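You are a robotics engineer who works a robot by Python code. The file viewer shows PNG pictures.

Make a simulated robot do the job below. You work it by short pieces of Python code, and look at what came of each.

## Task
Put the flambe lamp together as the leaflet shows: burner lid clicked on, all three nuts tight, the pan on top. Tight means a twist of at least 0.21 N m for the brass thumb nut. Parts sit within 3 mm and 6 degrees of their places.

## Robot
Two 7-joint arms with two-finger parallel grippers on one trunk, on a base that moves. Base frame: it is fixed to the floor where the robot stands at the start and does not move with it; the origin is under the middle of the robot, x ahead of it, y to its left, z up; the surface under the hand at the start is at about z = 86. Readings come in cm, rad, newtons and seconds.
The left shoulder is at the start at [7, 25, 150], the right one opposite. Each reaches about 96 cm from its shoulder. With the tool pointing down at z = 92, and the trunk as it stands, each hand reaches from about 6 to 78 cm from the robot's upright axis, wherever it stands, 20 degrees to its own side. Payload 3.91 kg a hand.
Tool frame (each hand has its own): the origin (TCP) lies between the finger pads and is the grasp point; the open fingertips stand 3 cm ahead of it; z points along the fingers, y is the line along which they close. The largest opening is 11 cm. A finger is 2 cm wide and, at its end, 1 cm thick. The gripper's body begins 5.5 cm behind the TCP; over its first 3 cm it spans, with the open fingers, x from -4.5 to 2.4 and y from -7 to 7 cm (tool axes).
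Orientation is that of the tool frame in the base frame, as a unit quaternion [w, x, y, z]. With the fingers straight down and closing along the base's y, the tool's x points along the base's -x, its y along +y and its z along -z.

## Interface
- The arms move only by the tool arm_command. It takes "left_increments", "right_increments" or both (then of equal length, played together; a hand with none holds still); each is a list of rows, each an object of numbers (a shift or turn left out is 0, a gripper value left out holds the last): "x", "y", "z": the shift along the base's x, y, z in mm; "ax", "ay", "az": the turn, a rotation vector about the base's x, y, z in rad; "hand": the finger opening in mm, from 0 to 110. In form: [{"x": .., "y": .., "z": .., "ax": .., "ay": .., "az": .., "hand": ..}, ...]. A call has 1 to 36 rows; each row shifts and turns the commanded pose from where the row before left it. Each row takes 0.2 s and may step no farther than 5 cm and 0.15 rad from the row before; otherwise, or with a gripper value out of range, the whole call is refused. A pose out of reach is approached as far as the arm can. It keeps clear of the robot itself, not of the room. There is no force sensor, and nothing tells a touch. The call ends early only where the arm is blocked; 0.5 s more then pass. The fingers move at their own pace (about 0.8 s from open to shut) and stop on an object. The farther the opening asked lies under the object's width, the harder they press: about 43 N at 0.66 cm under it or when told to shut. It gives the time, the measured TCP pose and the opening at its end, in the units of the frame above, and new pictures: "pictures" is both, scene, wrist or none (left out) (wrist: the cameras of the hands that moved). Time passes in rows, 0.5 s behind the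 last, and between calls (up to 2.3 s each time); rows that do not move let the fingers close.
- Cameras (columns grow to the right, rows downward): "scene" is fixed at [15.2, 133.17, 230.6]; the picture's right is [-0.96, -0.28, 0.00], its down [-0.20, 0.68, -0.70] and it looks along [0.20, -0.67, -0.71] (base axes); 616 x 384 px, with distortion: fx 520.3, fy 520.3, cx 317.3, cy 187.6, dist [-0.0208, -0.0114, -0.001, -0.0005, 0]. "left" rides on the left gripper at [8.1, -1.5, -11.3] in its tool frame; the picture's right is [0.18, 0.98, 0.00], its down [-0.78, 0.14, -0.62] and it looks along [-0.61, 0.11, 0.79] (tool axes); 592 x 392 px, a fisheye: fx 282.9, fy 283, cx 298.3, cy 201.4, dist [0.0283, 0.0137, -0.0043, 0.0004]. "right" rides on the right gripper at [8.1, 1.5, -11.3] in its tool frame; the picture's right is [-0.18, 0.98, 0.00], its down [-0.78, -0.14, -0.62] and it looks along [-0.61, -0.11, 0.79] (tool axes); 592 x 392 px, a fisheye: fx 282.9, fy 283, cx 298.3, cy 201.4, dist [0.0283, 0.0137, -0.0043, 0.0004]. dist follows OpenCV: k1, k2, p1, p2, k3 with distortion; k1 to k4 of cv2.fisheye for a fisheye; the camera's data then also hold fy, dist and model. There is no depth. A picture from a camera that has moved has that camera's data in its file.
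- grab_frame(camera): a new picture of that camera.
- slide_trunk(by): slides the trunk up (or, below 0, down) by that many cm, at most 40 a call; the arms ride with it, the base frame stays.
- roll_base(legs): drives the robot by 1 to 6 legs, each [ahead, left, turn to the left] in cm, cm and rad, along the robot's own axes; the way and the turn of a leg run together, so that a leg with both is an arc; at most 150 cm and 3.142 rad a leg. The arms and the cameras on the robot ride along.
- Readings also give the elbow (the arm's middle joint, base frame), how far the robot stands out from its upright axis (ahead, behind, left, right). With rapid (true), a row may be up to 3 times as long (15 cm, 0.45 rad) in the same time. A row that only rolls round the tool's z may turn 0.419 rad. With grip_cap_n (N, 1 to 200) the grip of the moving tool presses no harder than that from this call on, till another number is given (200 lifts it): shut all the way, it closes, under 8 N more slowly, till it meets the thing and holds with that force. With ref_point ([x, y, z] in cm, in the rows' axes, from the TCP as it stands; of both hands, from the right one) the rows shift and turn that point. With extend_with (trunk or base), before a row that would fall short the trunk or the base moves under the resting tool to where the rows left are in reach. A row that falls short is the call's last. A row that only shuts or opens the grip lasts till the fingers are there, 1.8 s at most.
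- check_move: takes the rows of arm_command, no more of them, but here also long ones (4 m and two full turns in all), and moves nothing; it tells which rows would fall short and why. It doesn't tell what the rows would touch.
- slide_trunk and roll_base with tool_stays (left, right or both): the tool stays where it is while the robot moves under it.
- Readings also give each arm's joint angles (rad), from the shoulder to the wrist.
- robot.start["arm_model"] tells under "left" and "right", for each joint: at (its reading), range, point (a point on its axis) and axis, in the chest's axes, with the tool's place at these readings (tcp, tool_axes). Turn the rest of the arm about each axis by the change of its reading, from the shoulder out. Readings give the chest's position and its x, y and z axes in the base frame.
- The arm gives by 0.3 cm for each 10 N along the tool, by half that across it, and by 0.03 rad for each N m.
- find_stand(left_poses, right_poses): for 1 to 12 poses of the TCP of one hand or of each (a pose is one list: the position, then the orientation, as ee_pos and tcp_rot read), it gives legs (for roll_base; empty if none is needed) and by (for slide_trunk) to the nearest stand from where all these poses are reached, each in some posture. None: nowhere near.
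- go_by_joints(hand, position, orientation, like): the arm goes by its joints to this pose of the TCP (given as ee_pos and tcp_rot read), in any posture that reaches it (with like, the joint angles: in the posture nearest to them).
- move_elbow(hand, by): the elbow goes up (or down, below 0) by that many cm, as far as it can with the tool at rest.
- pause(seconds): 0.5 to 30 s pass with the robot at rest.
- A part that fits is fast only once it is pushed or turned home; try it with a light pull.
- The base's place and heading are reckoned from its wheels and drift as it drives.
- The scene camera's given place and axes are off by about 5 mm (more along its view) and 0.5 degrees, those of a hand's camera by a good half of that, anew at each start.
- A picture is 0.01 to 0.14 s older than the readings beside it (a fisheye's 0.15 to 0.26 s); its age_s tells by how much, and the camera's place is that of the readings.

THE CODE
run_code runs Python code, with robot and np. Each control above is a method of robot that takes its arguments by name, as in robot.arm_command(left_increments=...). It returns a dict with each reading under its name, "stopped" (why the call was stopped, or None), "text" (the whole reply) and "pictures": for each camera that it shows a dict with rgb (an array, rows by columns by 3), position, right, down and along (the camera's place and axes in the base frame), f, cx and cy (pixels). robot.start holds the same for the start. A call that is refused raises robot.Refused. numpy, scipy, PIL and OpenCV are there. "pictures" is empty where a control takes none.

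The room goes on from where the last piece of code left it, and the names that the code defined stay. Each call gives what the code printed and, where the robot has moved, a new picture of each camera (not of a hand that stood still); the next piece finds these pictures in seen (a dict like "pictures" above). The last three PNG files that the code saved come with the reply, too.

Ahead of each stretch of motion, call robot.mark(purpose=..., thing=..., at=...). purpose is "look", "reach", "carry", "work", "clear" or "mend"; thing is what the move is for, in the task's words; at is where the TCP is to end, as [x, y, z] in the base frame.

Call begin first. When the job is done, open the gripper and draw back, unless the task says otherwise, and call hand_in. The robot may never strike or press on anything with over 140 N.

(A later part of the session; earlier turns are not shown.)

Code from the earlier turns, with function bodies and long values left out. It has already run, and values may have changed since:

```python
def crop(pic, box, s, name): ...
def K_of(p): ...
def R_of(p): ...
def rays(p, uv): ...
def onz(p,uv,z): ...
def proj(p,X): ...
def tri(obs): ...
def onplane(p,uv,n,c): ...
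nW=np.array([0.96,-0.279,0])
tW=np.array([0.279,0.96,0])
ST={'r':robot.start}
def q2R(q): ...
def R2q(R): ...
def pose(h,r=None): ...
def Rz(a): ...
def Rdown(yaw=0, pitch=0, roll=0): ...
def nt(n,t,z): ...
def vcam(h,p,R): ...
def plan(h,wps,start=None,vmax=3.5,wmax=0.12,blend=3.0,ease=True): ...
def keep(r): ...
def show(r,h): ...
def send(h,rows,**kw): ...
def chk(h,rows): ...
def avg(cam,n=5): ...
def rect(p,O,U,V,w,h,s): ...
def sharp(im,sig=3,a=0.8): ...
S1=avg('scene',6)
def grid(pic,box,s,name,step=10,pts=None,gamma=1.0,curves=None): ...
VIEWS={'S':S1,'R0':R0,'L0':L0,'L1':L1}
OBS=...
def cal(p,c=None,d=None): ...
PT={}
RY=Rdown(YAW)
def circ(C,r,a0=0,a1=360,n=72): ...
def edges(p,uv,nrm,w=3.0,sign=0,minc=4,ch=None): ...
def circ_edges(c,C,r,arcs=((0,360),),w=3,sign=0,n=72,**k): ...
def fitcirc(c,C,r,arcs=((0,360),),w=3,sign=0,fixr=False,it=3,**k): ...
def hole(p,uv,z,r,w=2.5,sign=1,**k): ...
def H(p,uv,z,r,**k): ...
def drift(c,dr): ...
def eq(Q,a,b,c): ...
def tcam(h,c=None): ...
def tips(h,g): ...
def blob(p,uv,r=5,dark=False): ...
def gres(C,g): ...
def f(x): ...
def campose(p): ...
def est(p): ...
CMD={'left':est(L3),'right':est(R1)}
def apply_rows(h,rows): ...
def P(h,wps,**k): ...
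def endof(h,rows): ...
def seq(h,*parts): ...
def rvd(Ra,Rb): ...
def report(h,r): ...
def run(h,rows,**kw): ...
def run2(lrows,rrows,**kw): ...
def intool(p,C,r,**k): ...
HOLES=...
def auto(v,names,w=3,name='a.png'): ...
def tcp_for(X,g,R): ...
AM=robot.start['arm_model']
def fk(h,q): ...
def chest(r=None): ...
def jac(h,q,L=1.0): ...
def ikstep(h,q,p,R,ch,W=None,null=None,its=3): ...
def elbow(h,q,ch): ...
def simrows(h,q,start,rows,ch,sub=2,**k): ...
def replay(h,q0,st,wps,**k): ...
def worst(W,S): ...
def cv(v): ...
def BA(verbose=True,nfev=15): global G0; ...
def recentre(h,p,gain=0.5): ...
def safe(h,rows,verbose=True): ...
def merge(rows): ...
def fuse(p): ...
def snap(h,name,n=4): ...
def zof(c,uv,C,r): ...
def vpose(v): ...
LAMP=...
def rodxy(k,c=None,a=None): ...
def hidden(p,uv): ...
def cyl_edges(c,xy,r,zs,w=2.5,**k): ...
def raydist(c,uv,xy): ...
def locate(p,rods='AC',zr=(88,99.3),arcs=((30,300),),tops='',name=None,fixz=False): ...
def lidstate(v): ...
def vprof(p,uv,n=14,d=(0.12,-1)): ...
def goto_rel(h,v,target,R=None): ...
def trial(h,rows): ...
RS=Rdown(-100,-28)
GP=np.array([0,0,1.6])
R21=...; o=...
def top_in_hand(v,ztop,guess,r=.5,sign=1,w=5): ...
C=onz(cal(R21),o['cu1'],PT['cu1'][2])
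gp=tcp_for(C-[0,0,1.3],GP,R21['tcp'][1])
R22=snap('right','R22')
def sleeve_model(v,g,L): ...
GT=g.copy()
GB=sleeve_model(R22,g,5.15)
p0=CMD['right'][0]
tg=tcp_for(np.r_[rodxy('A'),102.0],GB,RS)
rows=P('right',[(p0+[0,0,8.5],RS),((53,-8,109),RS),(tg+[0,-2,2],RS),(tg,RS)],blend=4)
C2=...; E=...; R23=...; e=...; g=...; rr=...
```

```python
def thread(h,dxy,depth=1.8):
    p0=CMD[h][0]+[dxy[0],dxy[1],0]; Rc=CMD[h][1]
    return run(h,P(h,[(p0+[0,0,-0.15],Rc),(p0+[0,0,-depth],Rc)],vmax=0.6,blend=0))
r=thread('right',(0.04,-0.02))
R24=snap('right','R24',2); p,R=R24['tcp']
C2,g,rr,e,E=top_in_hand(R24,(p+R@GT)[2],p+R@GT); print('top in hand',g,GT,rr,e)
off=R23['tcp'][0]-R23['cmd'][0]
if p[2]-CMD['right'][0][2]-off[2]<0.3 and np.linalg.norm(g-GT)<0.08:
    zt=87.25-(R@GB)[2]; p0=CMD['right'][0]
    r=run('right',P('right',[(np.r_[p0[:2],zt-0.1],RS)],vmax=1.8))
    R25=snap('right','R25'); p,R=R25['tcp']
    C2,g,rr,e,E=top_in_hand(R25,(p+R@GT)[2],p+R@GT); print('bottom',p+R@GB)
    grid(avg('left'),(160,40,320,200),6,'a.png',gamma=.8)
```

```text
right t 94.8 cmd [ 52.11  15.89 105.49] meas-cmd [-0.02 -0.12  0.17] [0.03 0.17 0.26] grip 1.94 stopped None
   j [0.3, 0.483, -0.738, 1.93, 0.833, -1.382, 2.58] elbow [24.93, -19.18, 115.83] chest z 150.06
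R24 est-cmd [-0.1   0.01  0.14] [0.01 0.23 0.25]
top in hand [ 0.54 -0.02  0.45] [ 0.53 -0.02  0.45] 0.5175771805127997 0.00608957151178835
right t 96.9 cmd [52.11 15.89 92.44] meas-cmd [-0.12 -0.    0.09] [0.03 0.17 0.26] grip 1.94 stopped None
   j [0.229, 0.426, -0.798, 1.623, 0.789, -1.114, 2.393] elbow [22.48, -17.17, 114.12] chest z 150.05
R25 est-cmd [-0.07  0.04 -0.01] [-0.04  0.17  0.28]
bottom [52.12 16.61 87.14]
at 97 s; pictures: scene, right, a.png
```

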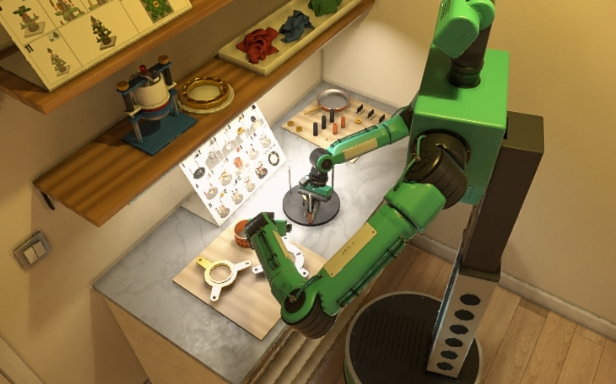

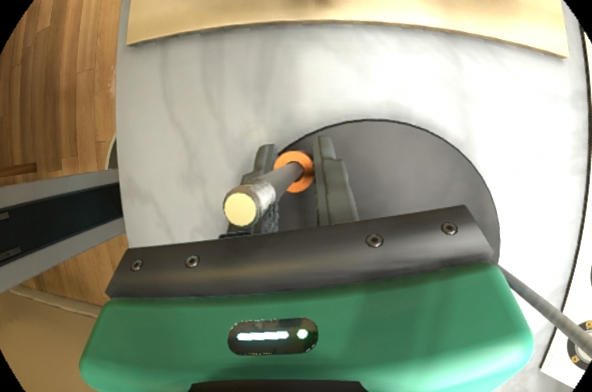

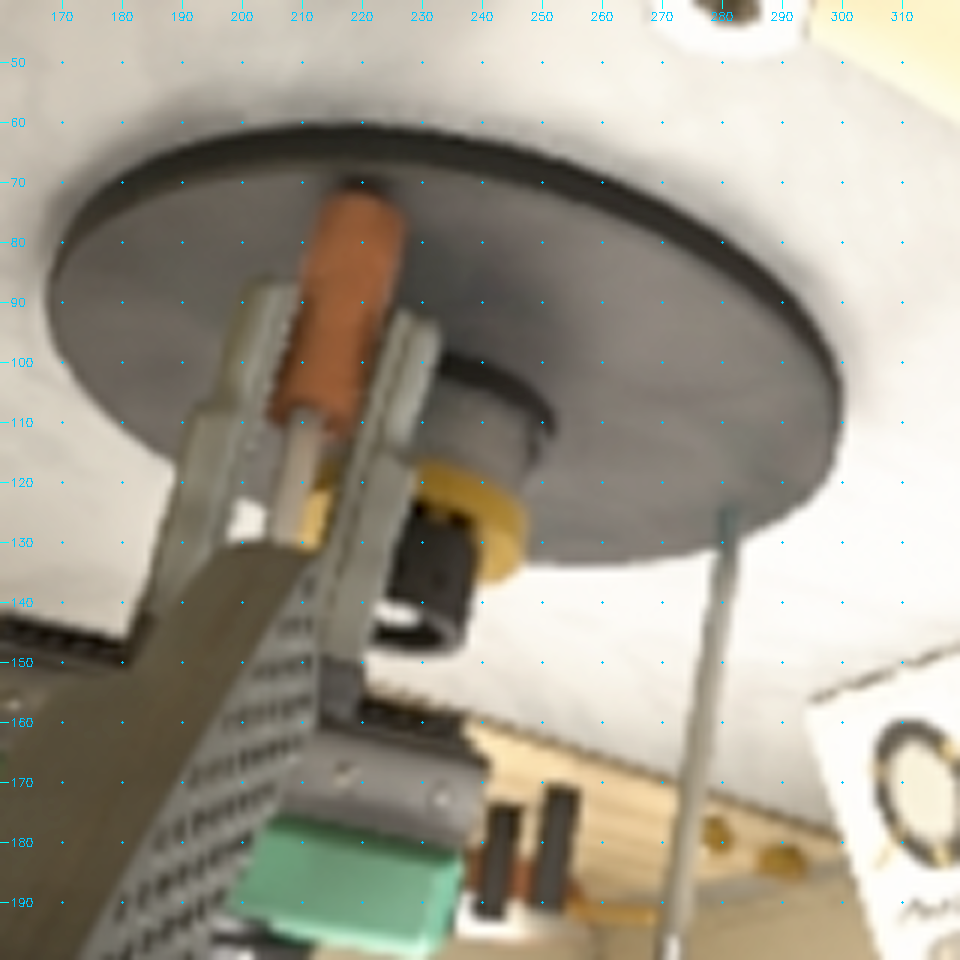

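```python
SH=np.array([-0.03,0.12,0])   # seen at the first sleeve
def fetch(name,Rg,gpt,below,openw,via,rise=107.0,rel=34,cap=7.5,thing=''):
    p0,R0_=CMD['right']; gp=tcp_for(PT[name]+SH-[0,0,below],gpt,Rg)
    rows=seq('right',[{'hand':rel}],([(np.r_[p0[:2],rise],R0_)]+via+[(gp+[-0.4,1,8],Rg,openw),(gp+[0,0,3],Rg),(gp,Rg)],dict(blend=3.0)),[{'x':0},{'hand':0},{'x':0}])
    if not safe('right',rows): return None
    robot.mark(purpose='reach',thing=thing,at=list(gp))
    return run('right',rows,grip_cap_n=cap)
if fetch('cu2',RS,GP,1.3,34,[((52,-8,106.5),RS)],thing='copper sleeve'):
    R26=snap('right','R26')
    C2,g,rr,e,E=top_in_hand(R26,PT['cu2'][2],PT['cu2']+SH); print(C2,g,rr,e)
    grid(R26,(250,120,350,210),8,'a.png',curves=[E],gamma=.7)
    grid(avg('left'),(160,40,320,200),5,'b.png',gamma=.8)
```

```text
rows 27 elbow t min -29.2 z 114..129 forearm axis to shelf 11.3 limit margin [1.22 0.83 1.77 0.53 1.3  0.62 0.42] every row is in reach
right t 104.4 cmd [ 56.14 -34.33  91.87] meas-cmd [ 0.03 -0.06 -0.13] [-0.2   0.45  0.24] grip 1.94 stopped None
   j [0.312, 0.836, -0.38, 0.874, 1.492, -1.286, 1.253] elbow [22.98, -31.02, 124.39] chest z 149.93
R26 est-cmd [ 0.   -0.08 -0.11] [-0.12  0.43  0.3 ]
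[ 56.28 -33.55  91.76] [ 0.77 -0.01  0.41] 0.5056244659929694 0.004997751950513496
at 104 s; pictures: scene, right, a.png, b.png
```

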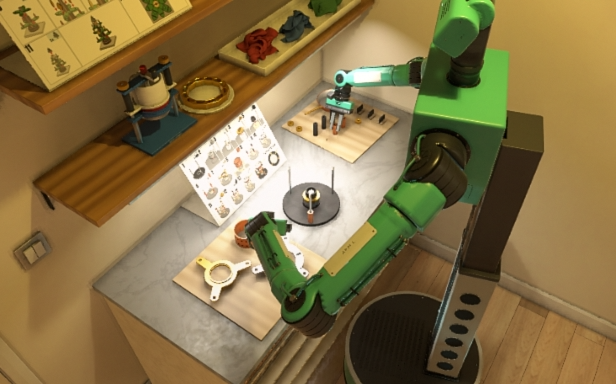

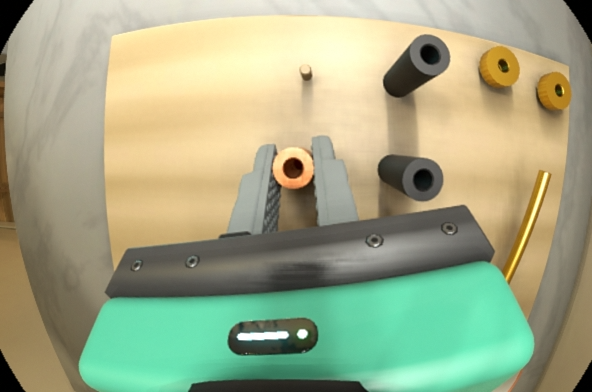

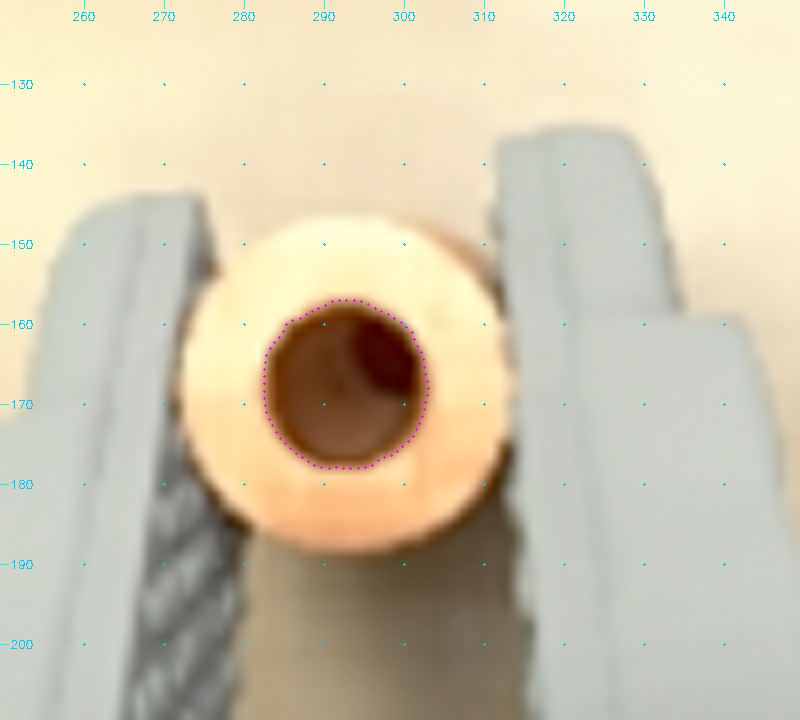

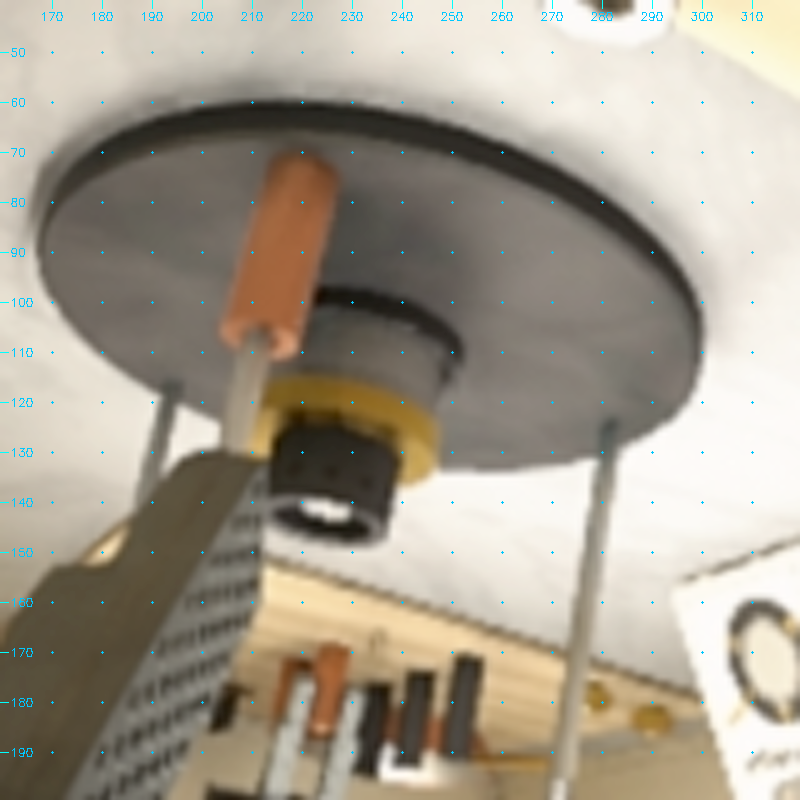

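```python
SHELF=6.3
def safe(h,rows,verbose=True):
    ch=chest(); qs=simrows(h,ST['r'][h+'_joint angles'],(ch[0]+ch[1]@fk(h,ST['r'][h+'_joint angles'])[0],CMD[h][1]),rows,ch)
    E=np.array([elbow(h,q,ch) for q in qs]); W=np.array([ch[0]+ch[1]@fk(h,q)[2][5] for q in qs]); qs=np.array(qs); rg=np.array(AM[h]['range'])
    s=np.linspace(0,1,12)[:,None,None]; F=(E*(1-s)+W*s).reshape(-1,3)
    shelf=np.hypot(np.maximum(63.0-F@nW,0),np.maximum(130.5-F[:,2],0)).min()
    mv=[w for w in rows if any(k in w and w[k]!=0 for k in('x','y','z','ax','ay','az'))]
    txt=robot.check_move(**{h+'_increments':merge(mv)})['text'][:500]
    if verbose: print('rows',len(rows),'elbow t min %.1f z %.0f..%.0f'%((E@tW).min(),E[:,2].min(),E[:,2].max()),'shelf %.1f'%shelf,'margin',np.minimum(qs-rg[:,0],rg[:,1]-qs).min(0),txt)
    return 'every row is in reach' in txt and (E@tW).min()>-39.5 and shelf>SHELF
def bring(k,Rg,via,name,zend,thing,lift=8.5,rods='ABC'):
    p0=CMD['right'][0]; tg=tcp_for(np.r_[rodxy(k),102.0],GB,Rg)
    rows=P('right',[(p0+[0,0,lift],Rg)]+via+[(tg+[-0.4,-2,1.2],Rg),(tg,Rg)],blend=4)
    if not safe('right',rows): return None
    robot.mark(purpose='carry',thing=thing,at=[tg[0],tg[1],zend])
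    run('right',rows); return look_rod(k,name,rods)
def look_rod(k,name,rods='ABC'):
    v=snap('right',name); p,R=v['tcp']
    C2,g,rr,e,E=top_in_hand(v,(p+R@GT)[2],p+R@GT); print('top in hand',g,GT,rr,e)
    oth=''.join(c for c in rods if c!=k)
    x=locate(v,rods=oth,zr=(ZLOW,99.3),tops='',arcs=((0,360),),name='b.png'); b=p+R@GB; rd=rodxy(k,x[:2],x[3]); print('bottom',b,'rod',rd,'delta',rd-b[:2])
    grid(v,(265,135,335,205),14,'a.png',curves=[E,proj(cal(v),circ(b,.5)),proj(cal(v),circ(np.r_[rd,101.38],.33))],gamma=.7)
    return rd-b[:2]
ZLOW=93
LAMP['c']=np.array([54.57,7.74])
GT=g.copy(); GB=sleeve_model(R26,g,5.05)
d=bring('B',RS,[((56,-12,106.5),RS)],'R27',92.3,'copper sleeve')
```

```text
rows 16 elbow t min -28.3 z 120..128 shelf 6.1 margin [1.3  0.99 1.94 0.77 1.32 0.62 0.7 ] every row is in reach
at 104 s; pictures: scene
```

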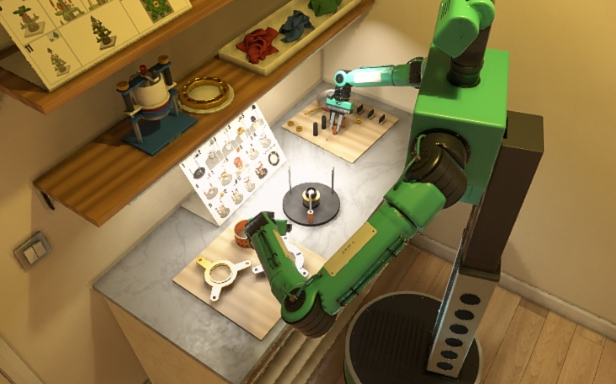

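```python
for uv in[(541,357.5),(507,367),(63,339),(10,320)]: print(onplane(cv('L1'),uv,nW,90.7))
Sc=cal(S1); X=onplane(Sc,(34,182),nW,90.7); print('top back-left',X,tW@X)
for uv in[(99.5,222),(99.5,225.5)]:
    Y=onplane(Sc,uv,tW,tW@X); print(uv,Y,nW@Y)
grid(S1,(25,150,195,240),9,'a.png',gamma=.7)
grid(seen['scene'],(300,60,400,130),10,'b.png',gamma=.8)
```

```text
[111.16  57.4  130.9 ]
[108.03  46.64 131.13]
[ 87.21 -25.02 131.29]
[ 83.87 -36.51 131.76]
top back-left [112.72  62.77 135.72] 91.70391712233068
(99.5, 222) [ 88.94  69.68 135.19] 65.93774010185662
(99.5, 225.5) [ 89.74  69.44 133.33] 66.77397883466719
at 104 s; pictures: a.png, b.png
```

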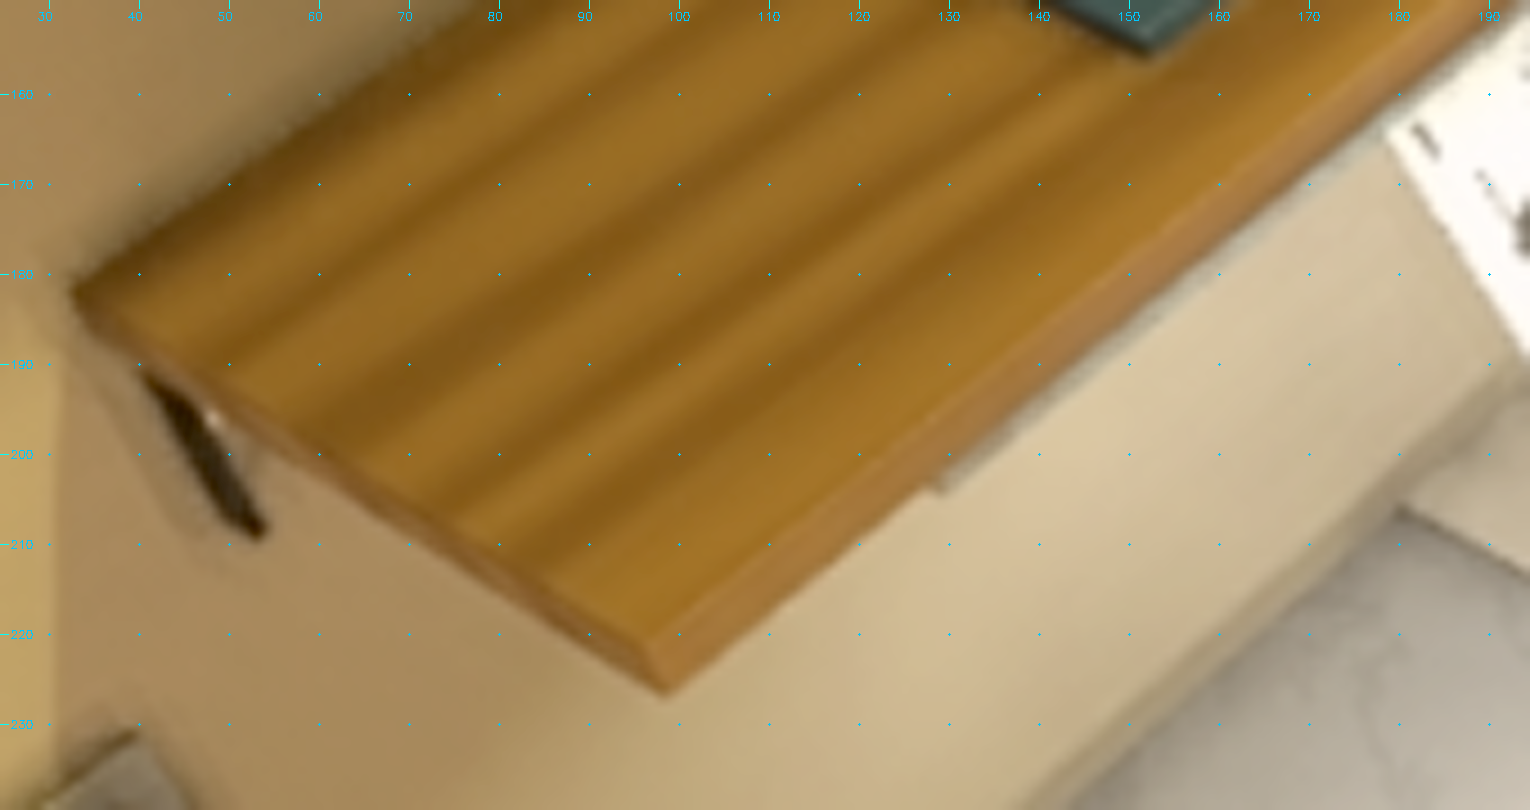

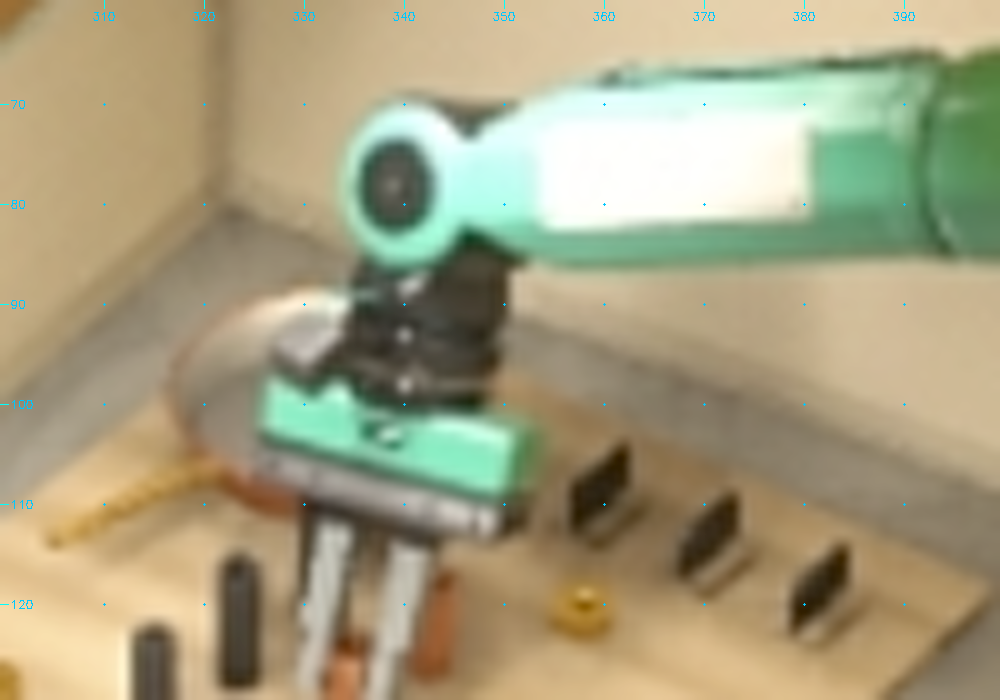

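```python
SHELF=5.6
d=bring('B',RS,[((56,-12,106.5),RS)],'R27',92.3,'copper sleeve')
```

```text
rows 16 elbow t min -28.3 z 120..128 shelf 6.1 margin [1.3  0.99 1.94 0.77 1.32 0.62 0.7 ] every row is in reach
right t 108.5 cmd [ 63.29   4.55 107.05] meas-cmd [-0.11 -0.03  0.09] [-0.29  0.37  0.22] grip 1.93 stopped None
   j [0.478, 0.595, -0.642, 1.658, 1.107, -1.375, 2.309] elbow [29.74, -23.23, 120.67] chest z 149.87
R27 est-cmd [-0.06  0.05  0.  ] [-0.19  0.37  0.25]
top in hand [ 0.77 -0.01  0.41] [ 0.77 -0.01  0.41] 0.5140959645705738 0.005637941879378161
lamp at [54.6   7.65] dz 0.03 turn -14.85 rod r 0.382 disc r 10.72 med 0.3 210 []
bottom [ 63.34   5.46 102.  ] rod [63.46  5.3 ] delta [ 0.12 -0.16]
at 109 s; pictures: scene, right, b.png, a.png
```

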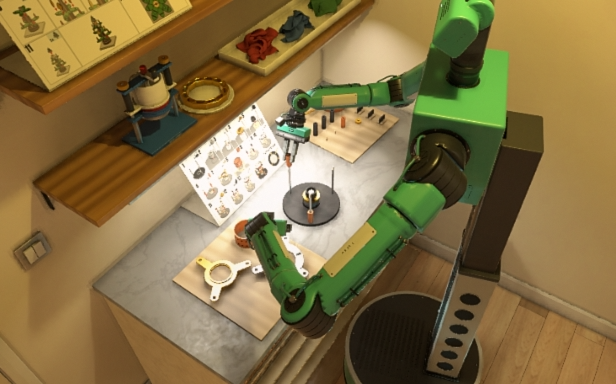

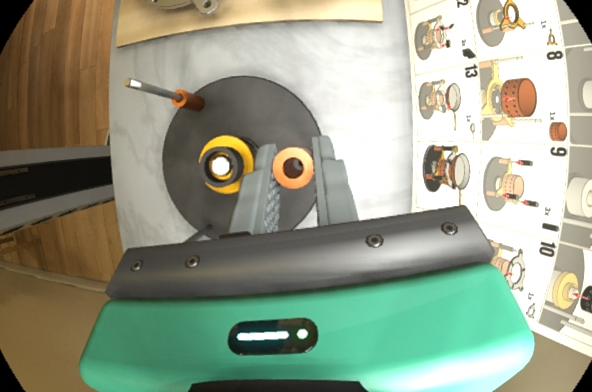

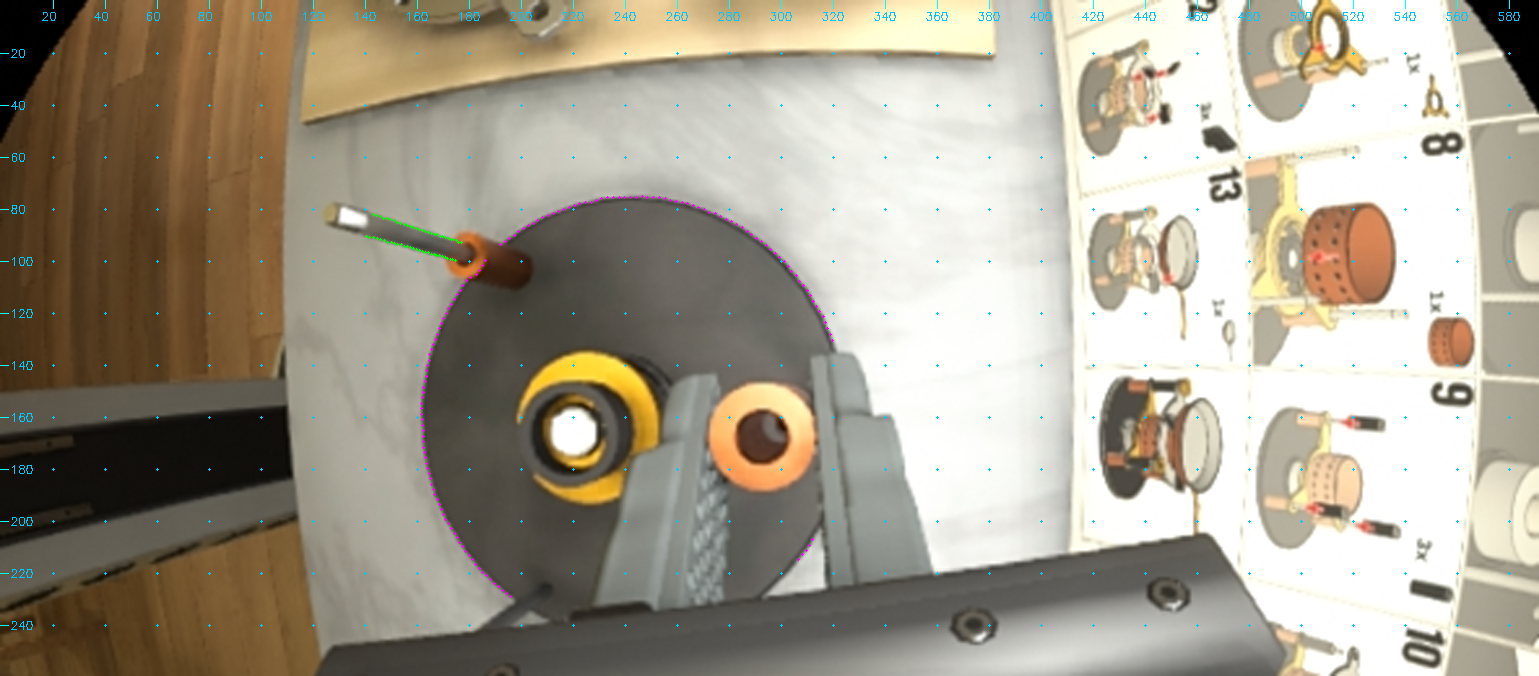

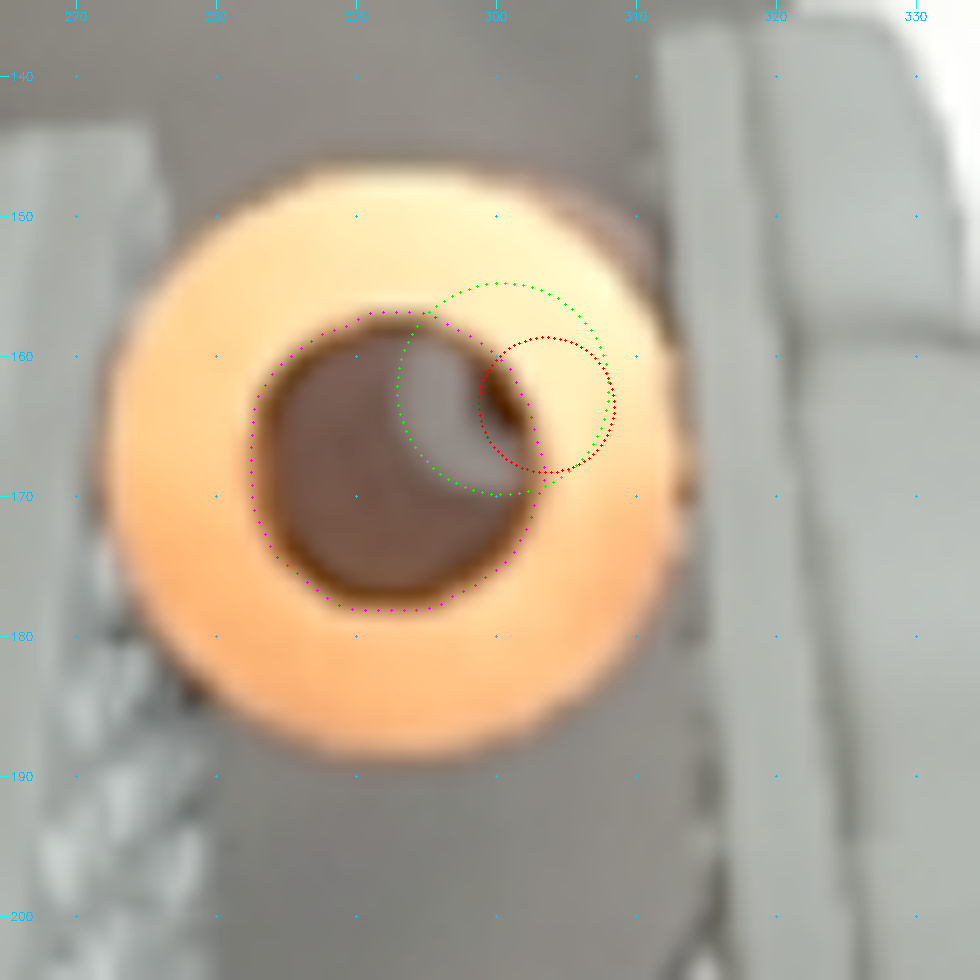

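```python
def slide_on(d,v0,name,zseat):
    r=thread('right',d); v=snap('right',name,2); p,R=v['tcp']
    C2,g,rr,e,E=top_in_hand(v,(p+R@GT)[2],p+R@GT); off=v0['tcp'][0]-v0['cmd'][0]; dz=p[2]-CMD['right'][0][2]-off[2]
    print('top in hand',g,GT,'give',round(dz,2))
    if dz>0.3 or np.linalg.norm(g-GT)>0.08: print('NOT FREE'); return False
    zt=zseat-(R@GB)[2]-(off[2]+dz/2); p0,Rc=CMD['right']
    run('right',P('right',[(np.r_[p0[:2],zt],Rc)],vmax=1.8))
    v=snap('right',name+'b',2); p,R=v['tcp']; print('bottom',p+R@GB); return True
if slide_on((0.11,-0.10),VIEWS['R27'],'R28',87.1):
    grid(avg('left'),(200,80,340,200),6,'a.png',gamma=.8)
```

```text
right t 109.9 cmd [ 63.4    4.45 105.25] meas-cmd [-0.03  0.03  0.11] [-0.12  0.48  0.42] grip 1.84 stopped None
   j [0.466, 0.585, -0.648, 1.621, 1.098, -1.347, 2.278] elbow [29.6, -22.58, 120.5] chest z 149.87
R28 est-cmd [-0.03  0.05 -0.01] [-0.14  0.43  0.37]
top in hand [ 0.7  -0.01  0.37] [ 0.77 -0.01  0.41] give -0.01
right t 112.0 cmd [63.4   4.45 92.16] meas-cmd [-0.05 -0.01  0.15] [-0.05  0.39  0.4 ] grip 1.84 stopped None
   j [0.408, 0.478, -0.695, 1.314, 1.063, -1.136, 2.059] elbow [28.53, -19.05, 117.31] chest z 149.89
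R28b est-cmd [-0.12  0.05  0.15] [-0.01  0.38  0.42]
bottom [63.39  5.37 87.25]
at 112 s; pictures: scene, right, a.png
```

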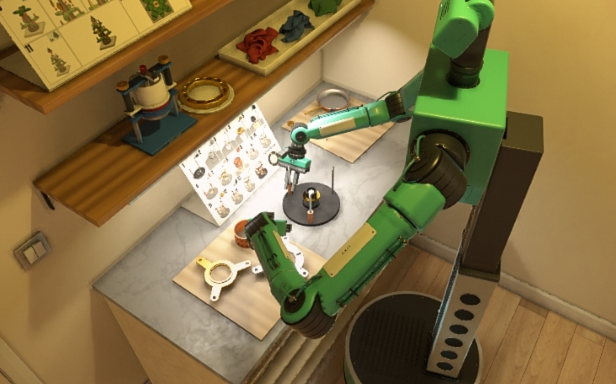

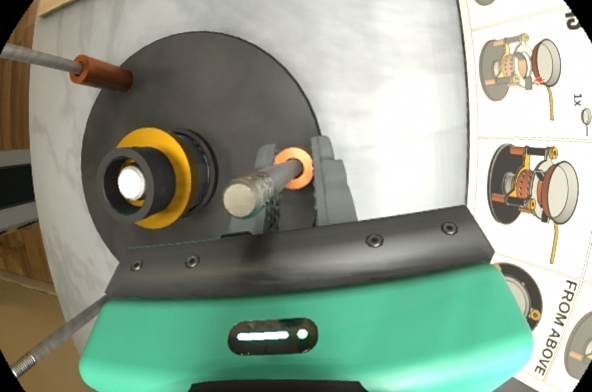

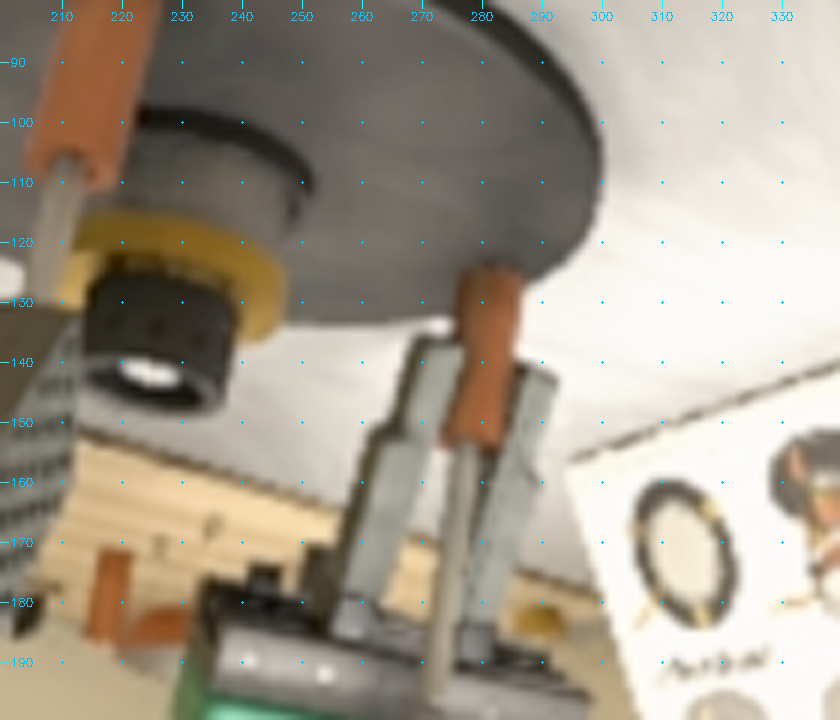

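```python
if fetch('cu3',RS,GP,1.3,34,[((56,-14,105),RS)],rise=106.5,thing='copper sleeve'):
    R29=snap('right','R29')
    C2,g,rr,e,E=top_in_hand(R29,PT['cu3'][2],PT['cu3']+SH); print(C2,g,rr,e)
    GT=g.copy(); GB=sleeve_model(R29,g,5.05)
    grid(R29,(250,120,350,210),6,'c.png',curves=[E],gamma=.7)
    if abs(rr-.51)<.04 and e<.02 and abs(g[0]-.6)<.4 and 1.7<ST['r']['right_gripper_width']<2.1:
        d=bring('C',RS,[((50,-14,107),RS)],'R30',92.3,'copper sleeve')
```

```text
rows 25 elbow t min -29.6 z 117..130 shelf 7.7 margin [1.26 0.88 1.87 0.7  1.24 0.65 0.72] every row is in reach
right t 118.8 cmd [ 53.99 -39.71  91.87] meas-cmd [-0.14 -0.08 -0.08] [-0.22  0.25  0.36] grip 1.89 stopped None
   j [0.34, 0.86, -0.365, 0.721, 1.527, -1.321, 1.1] elbow [23.34, -31.68, 125.87] chest z 149.89
R29 est-cmd [-0.17 -0.09 -0.09] [-0.18  0.26  0.33]
[ 53.97 -38.91  91.76] [ 0.79 -0.01  0.44] 0.5029904818034293 0.004059258226752516
rows 16 elbow t min -31.8 z 123..131 shelf 11.1 margin [1.1  1.26 2.06 0.43 1.25 0.65 0.59] every row is in reach
right t 122.5 cmd [ 47.99   0.31 107.07] meas-cmd [-0.25 -0.1   0.11] [-0.47  0.37  0.3 ] grip 1.88 stopped None
   j [0.094, 0.864, -0.522, 2.079, 1.1, -1.26, 2.412] elbow [16.92, -31.84, 123.28] chest z 149.89
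R30 est-cmd [-0.19 -0.13  0.06] [-0.37  0.38  0.27]
top in hand [0.79 0.01 0.44] [ 0.79 -0.01  0.44] 0.5137147881492986 0.00796220084854865
lamp at [54.58  7.69] dz -0.01 turn -14.36 rod r 0.355 disc r 10.72 med 0.31 271 []
bottom [ 47.91   1.06 102.05] rod [48.18  1.13] delta [0.27 0.07]
at 122 s; pictures: scene, right, c.png, b.png, a.png
```

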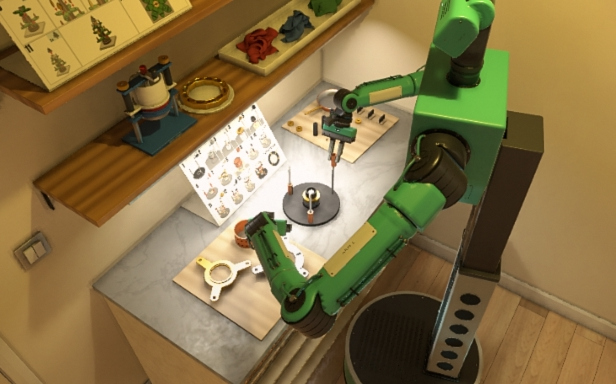

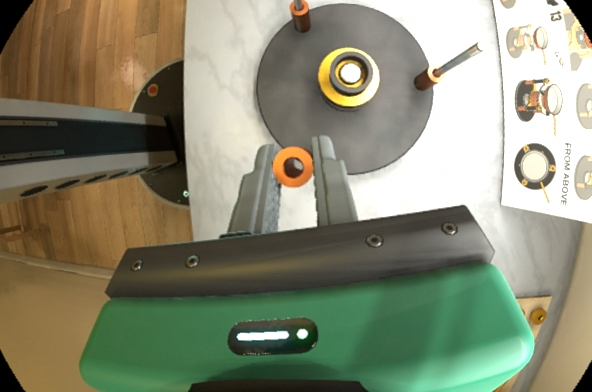

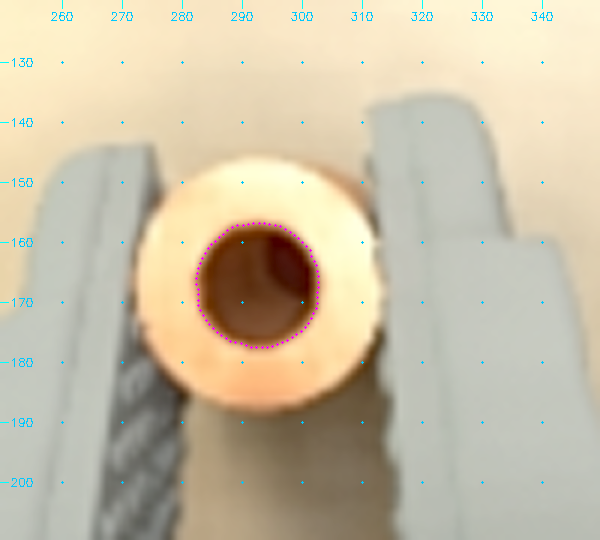

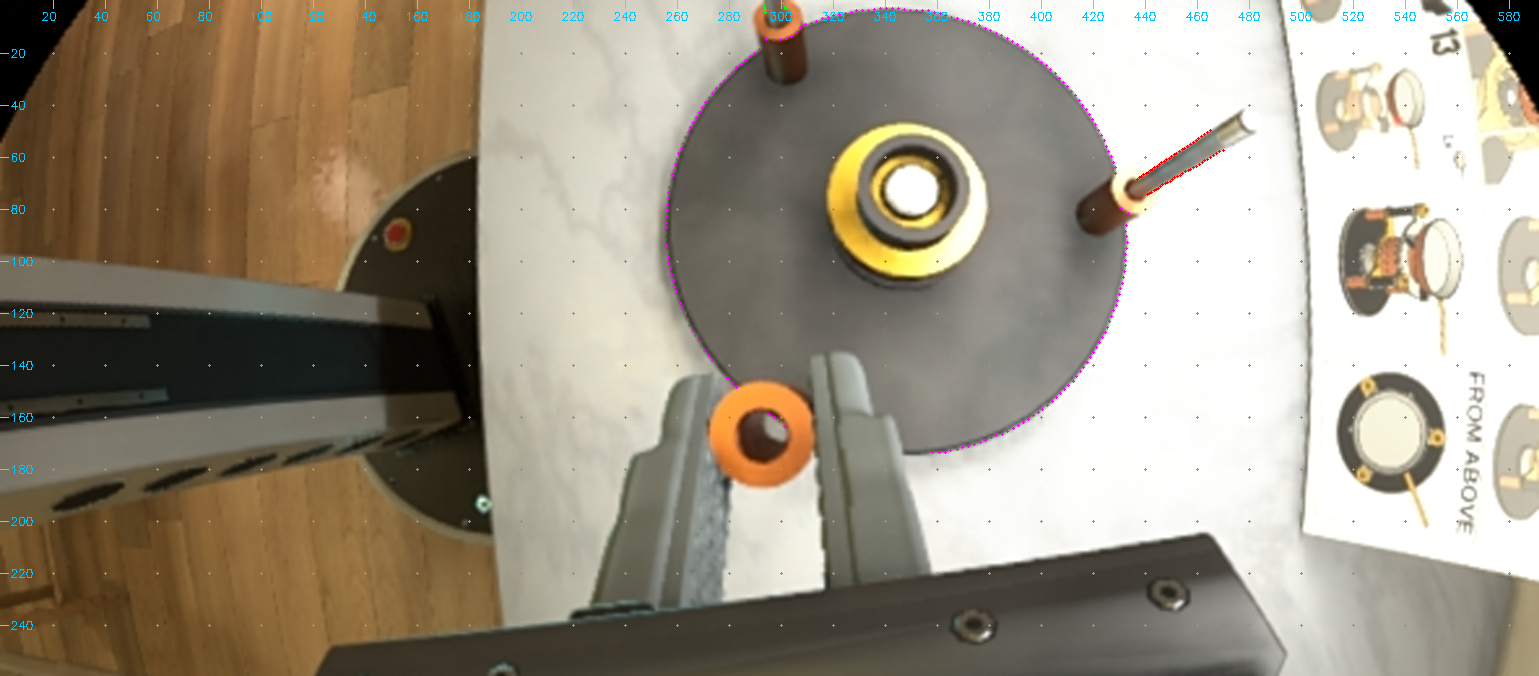

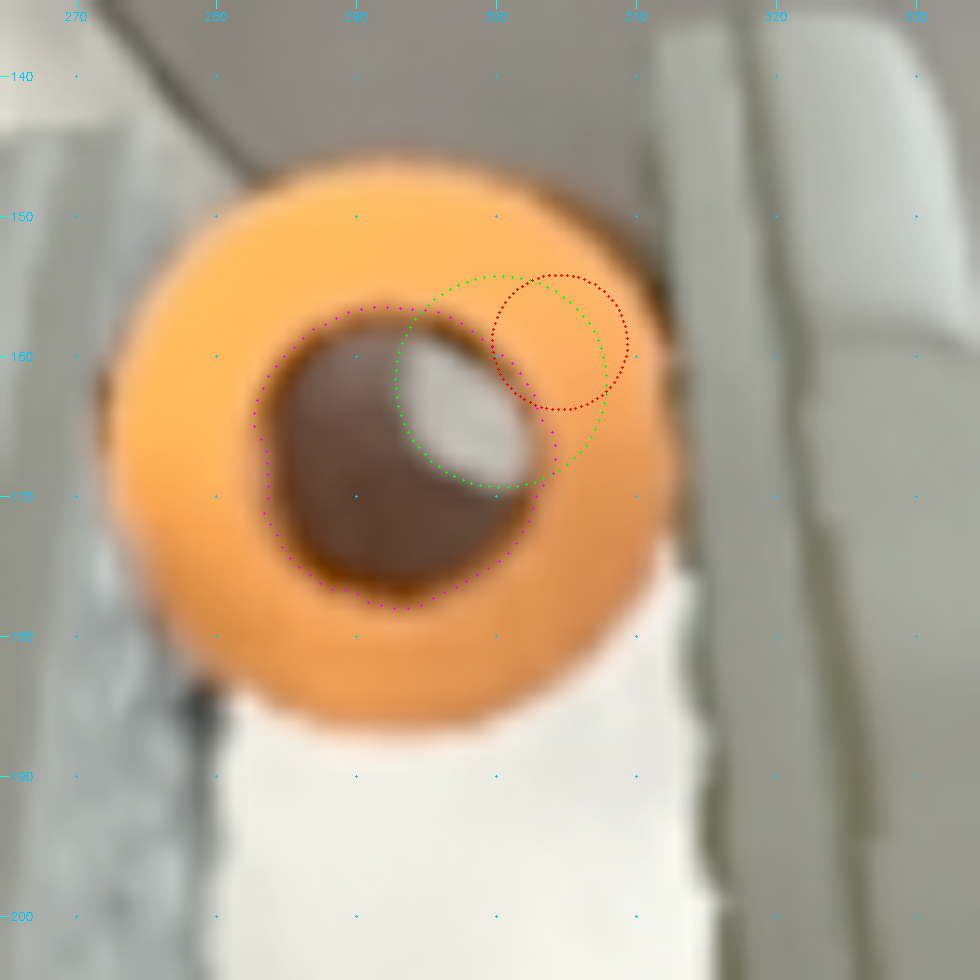

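```python
r=run('right',[{'x':2.5,'y':0.8,'z':-2.0}])
d=look_rod('C','R31')
```

```text
right t 123.0 cmd [ 48.24   0.39 106.87] meas-cmd [-0.29 -0.11  0.15] [-0.31  0.36  0.3 ] grip 1.88 stopped None
   j [0.101, 0.857, -0.525, 2.068, 1.1, -1.262, 2.407] elbow [17.1, -31.1, 123.18] chest z 149.88
R31 est-cmd [-0.24 -0.08  0.14] [-0.22  0.4   0.34]
top in hand [0.79 0.   0.44] [ 0.79 -0.01  0.44] 0.5119171812217264 0.008356741459569106
lamp at [54.68  7.8 ] dz -0.01 turn -14.44 rod r 0.359 disc r 10.72 med 0.28 270 []
bottom [ 48.1    1.2  101.93] rod [48.26  1.26] delta [0.16 0.06]
at 123 s; pictures: scene, right, b.png, a.png
```

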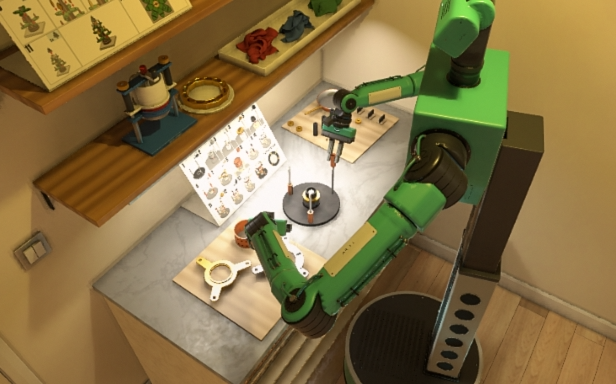

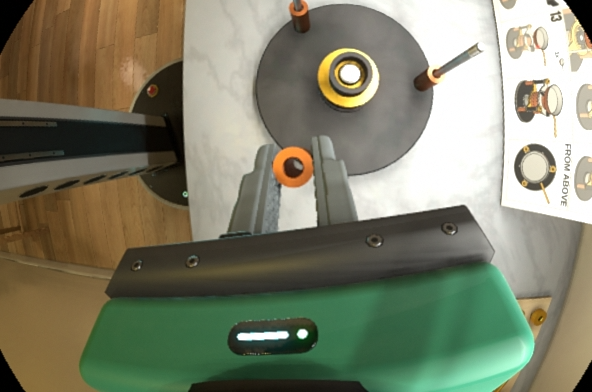

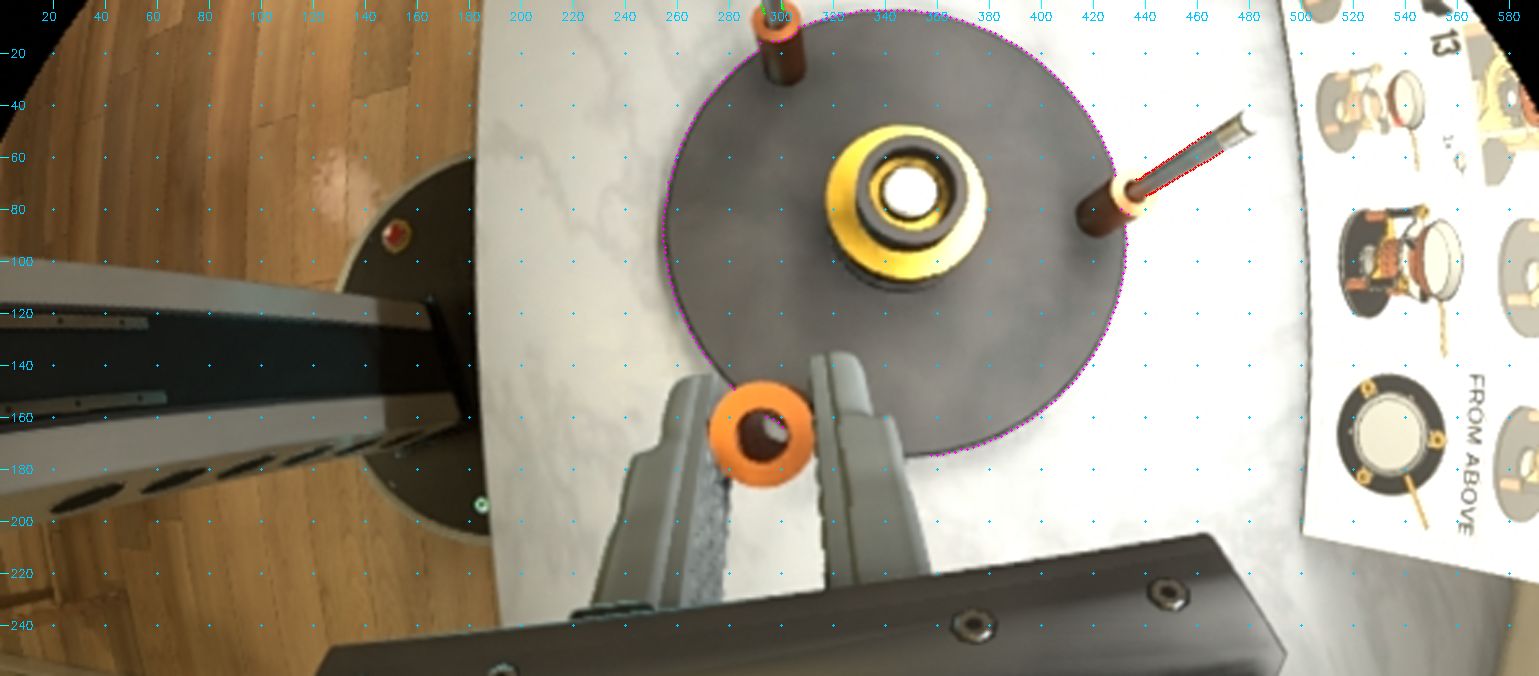

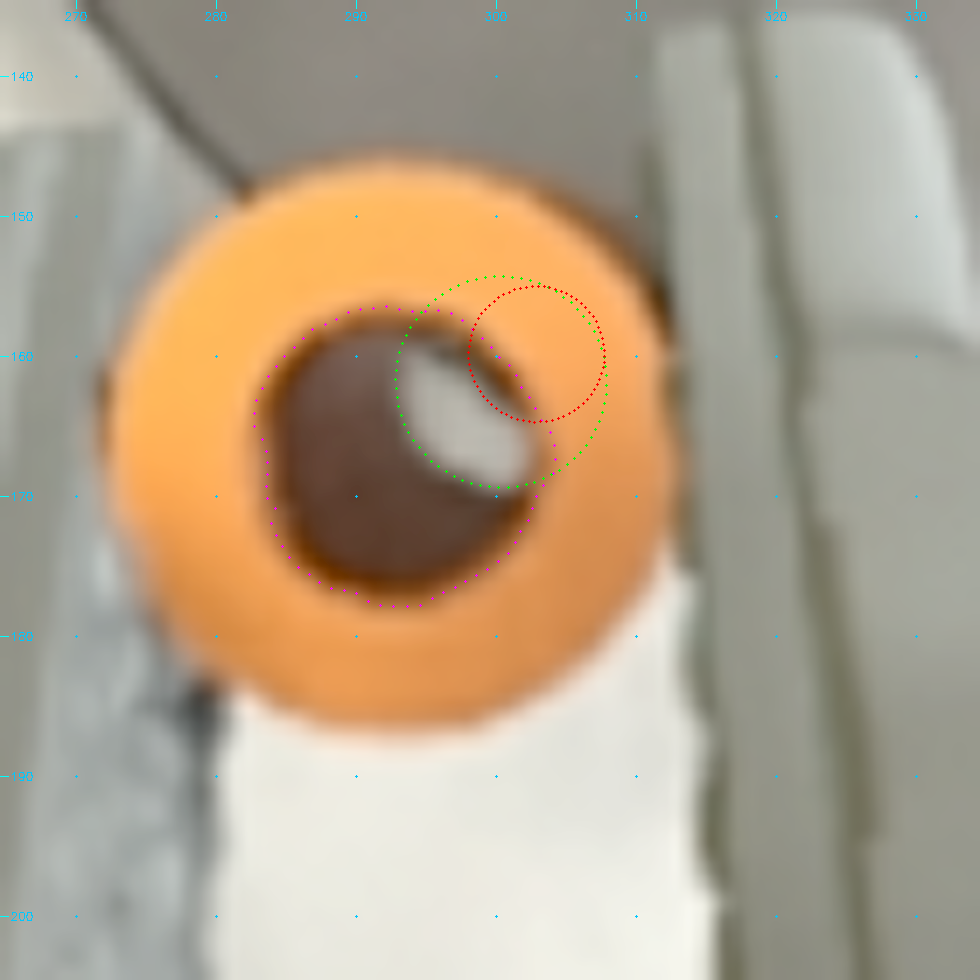

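```python
if slide_on((0.15,0.07),VIEWS['R31'],'R32',87.1):
    grid(avg('left'),(160,80,260,180),7,'a.png',gamma=.8)
```

```text
right t 124.4 cmd [ 48.39   0.46 105.07] meas-cmd [-0.22 -0.05  0.42] [0.18 0.16 0.26] grip 1.83 stopped None
   j [0.099, 0.848, -0.552, 2.03, 1.089, -1.22, 2.384] elbow [17.39, -31.13, 123.1] chest z 150.01
R32 est-cmd [-0.13  0.06  0.31] [0.13 0.15 0.26]
top in hand [ 0.73 -0.13  0.41] [ 0.79 -0.01  0.44] give 0.18
NOT FREE
at 124 s; pictures: scene, right
```

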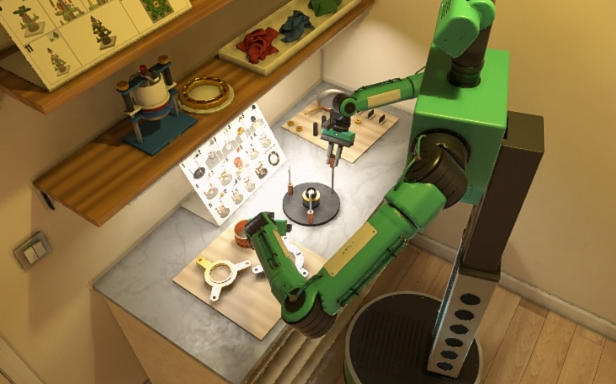

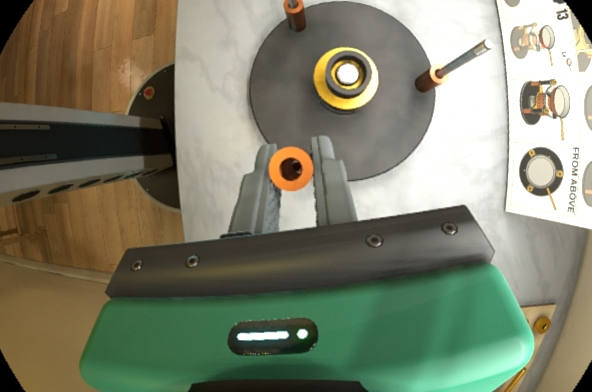

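```python
d=look_rod('C','R33')
print(np.array(VIEWS['R33']['tcp'][0]))
grid(VIEWS['R33'],(265,135,335,205),14,'c.png',gamma=.5,step=0)
```

```text
R33 est-cmd [-0.13  0.06  0.31] [0.13 0.15 0.26]
top in hand [ 0.73 -0.13  0.41] [ 0.79 -0.01  0.44] 0.5607585585270085 0.006605988177576627
lamp at [54.52  7.78] dz 0.05 turn -14.44 rod r 0.364 disc r 10.72 med 0.24 246 []
bottom [ 48.38   1.44 100.31] rod [48.11  1.24] delta [-0.27 -0.2 ]
[ 48.25   0.52 105.38]
at 124 s; pictures: b.png, a.png, c.png
```

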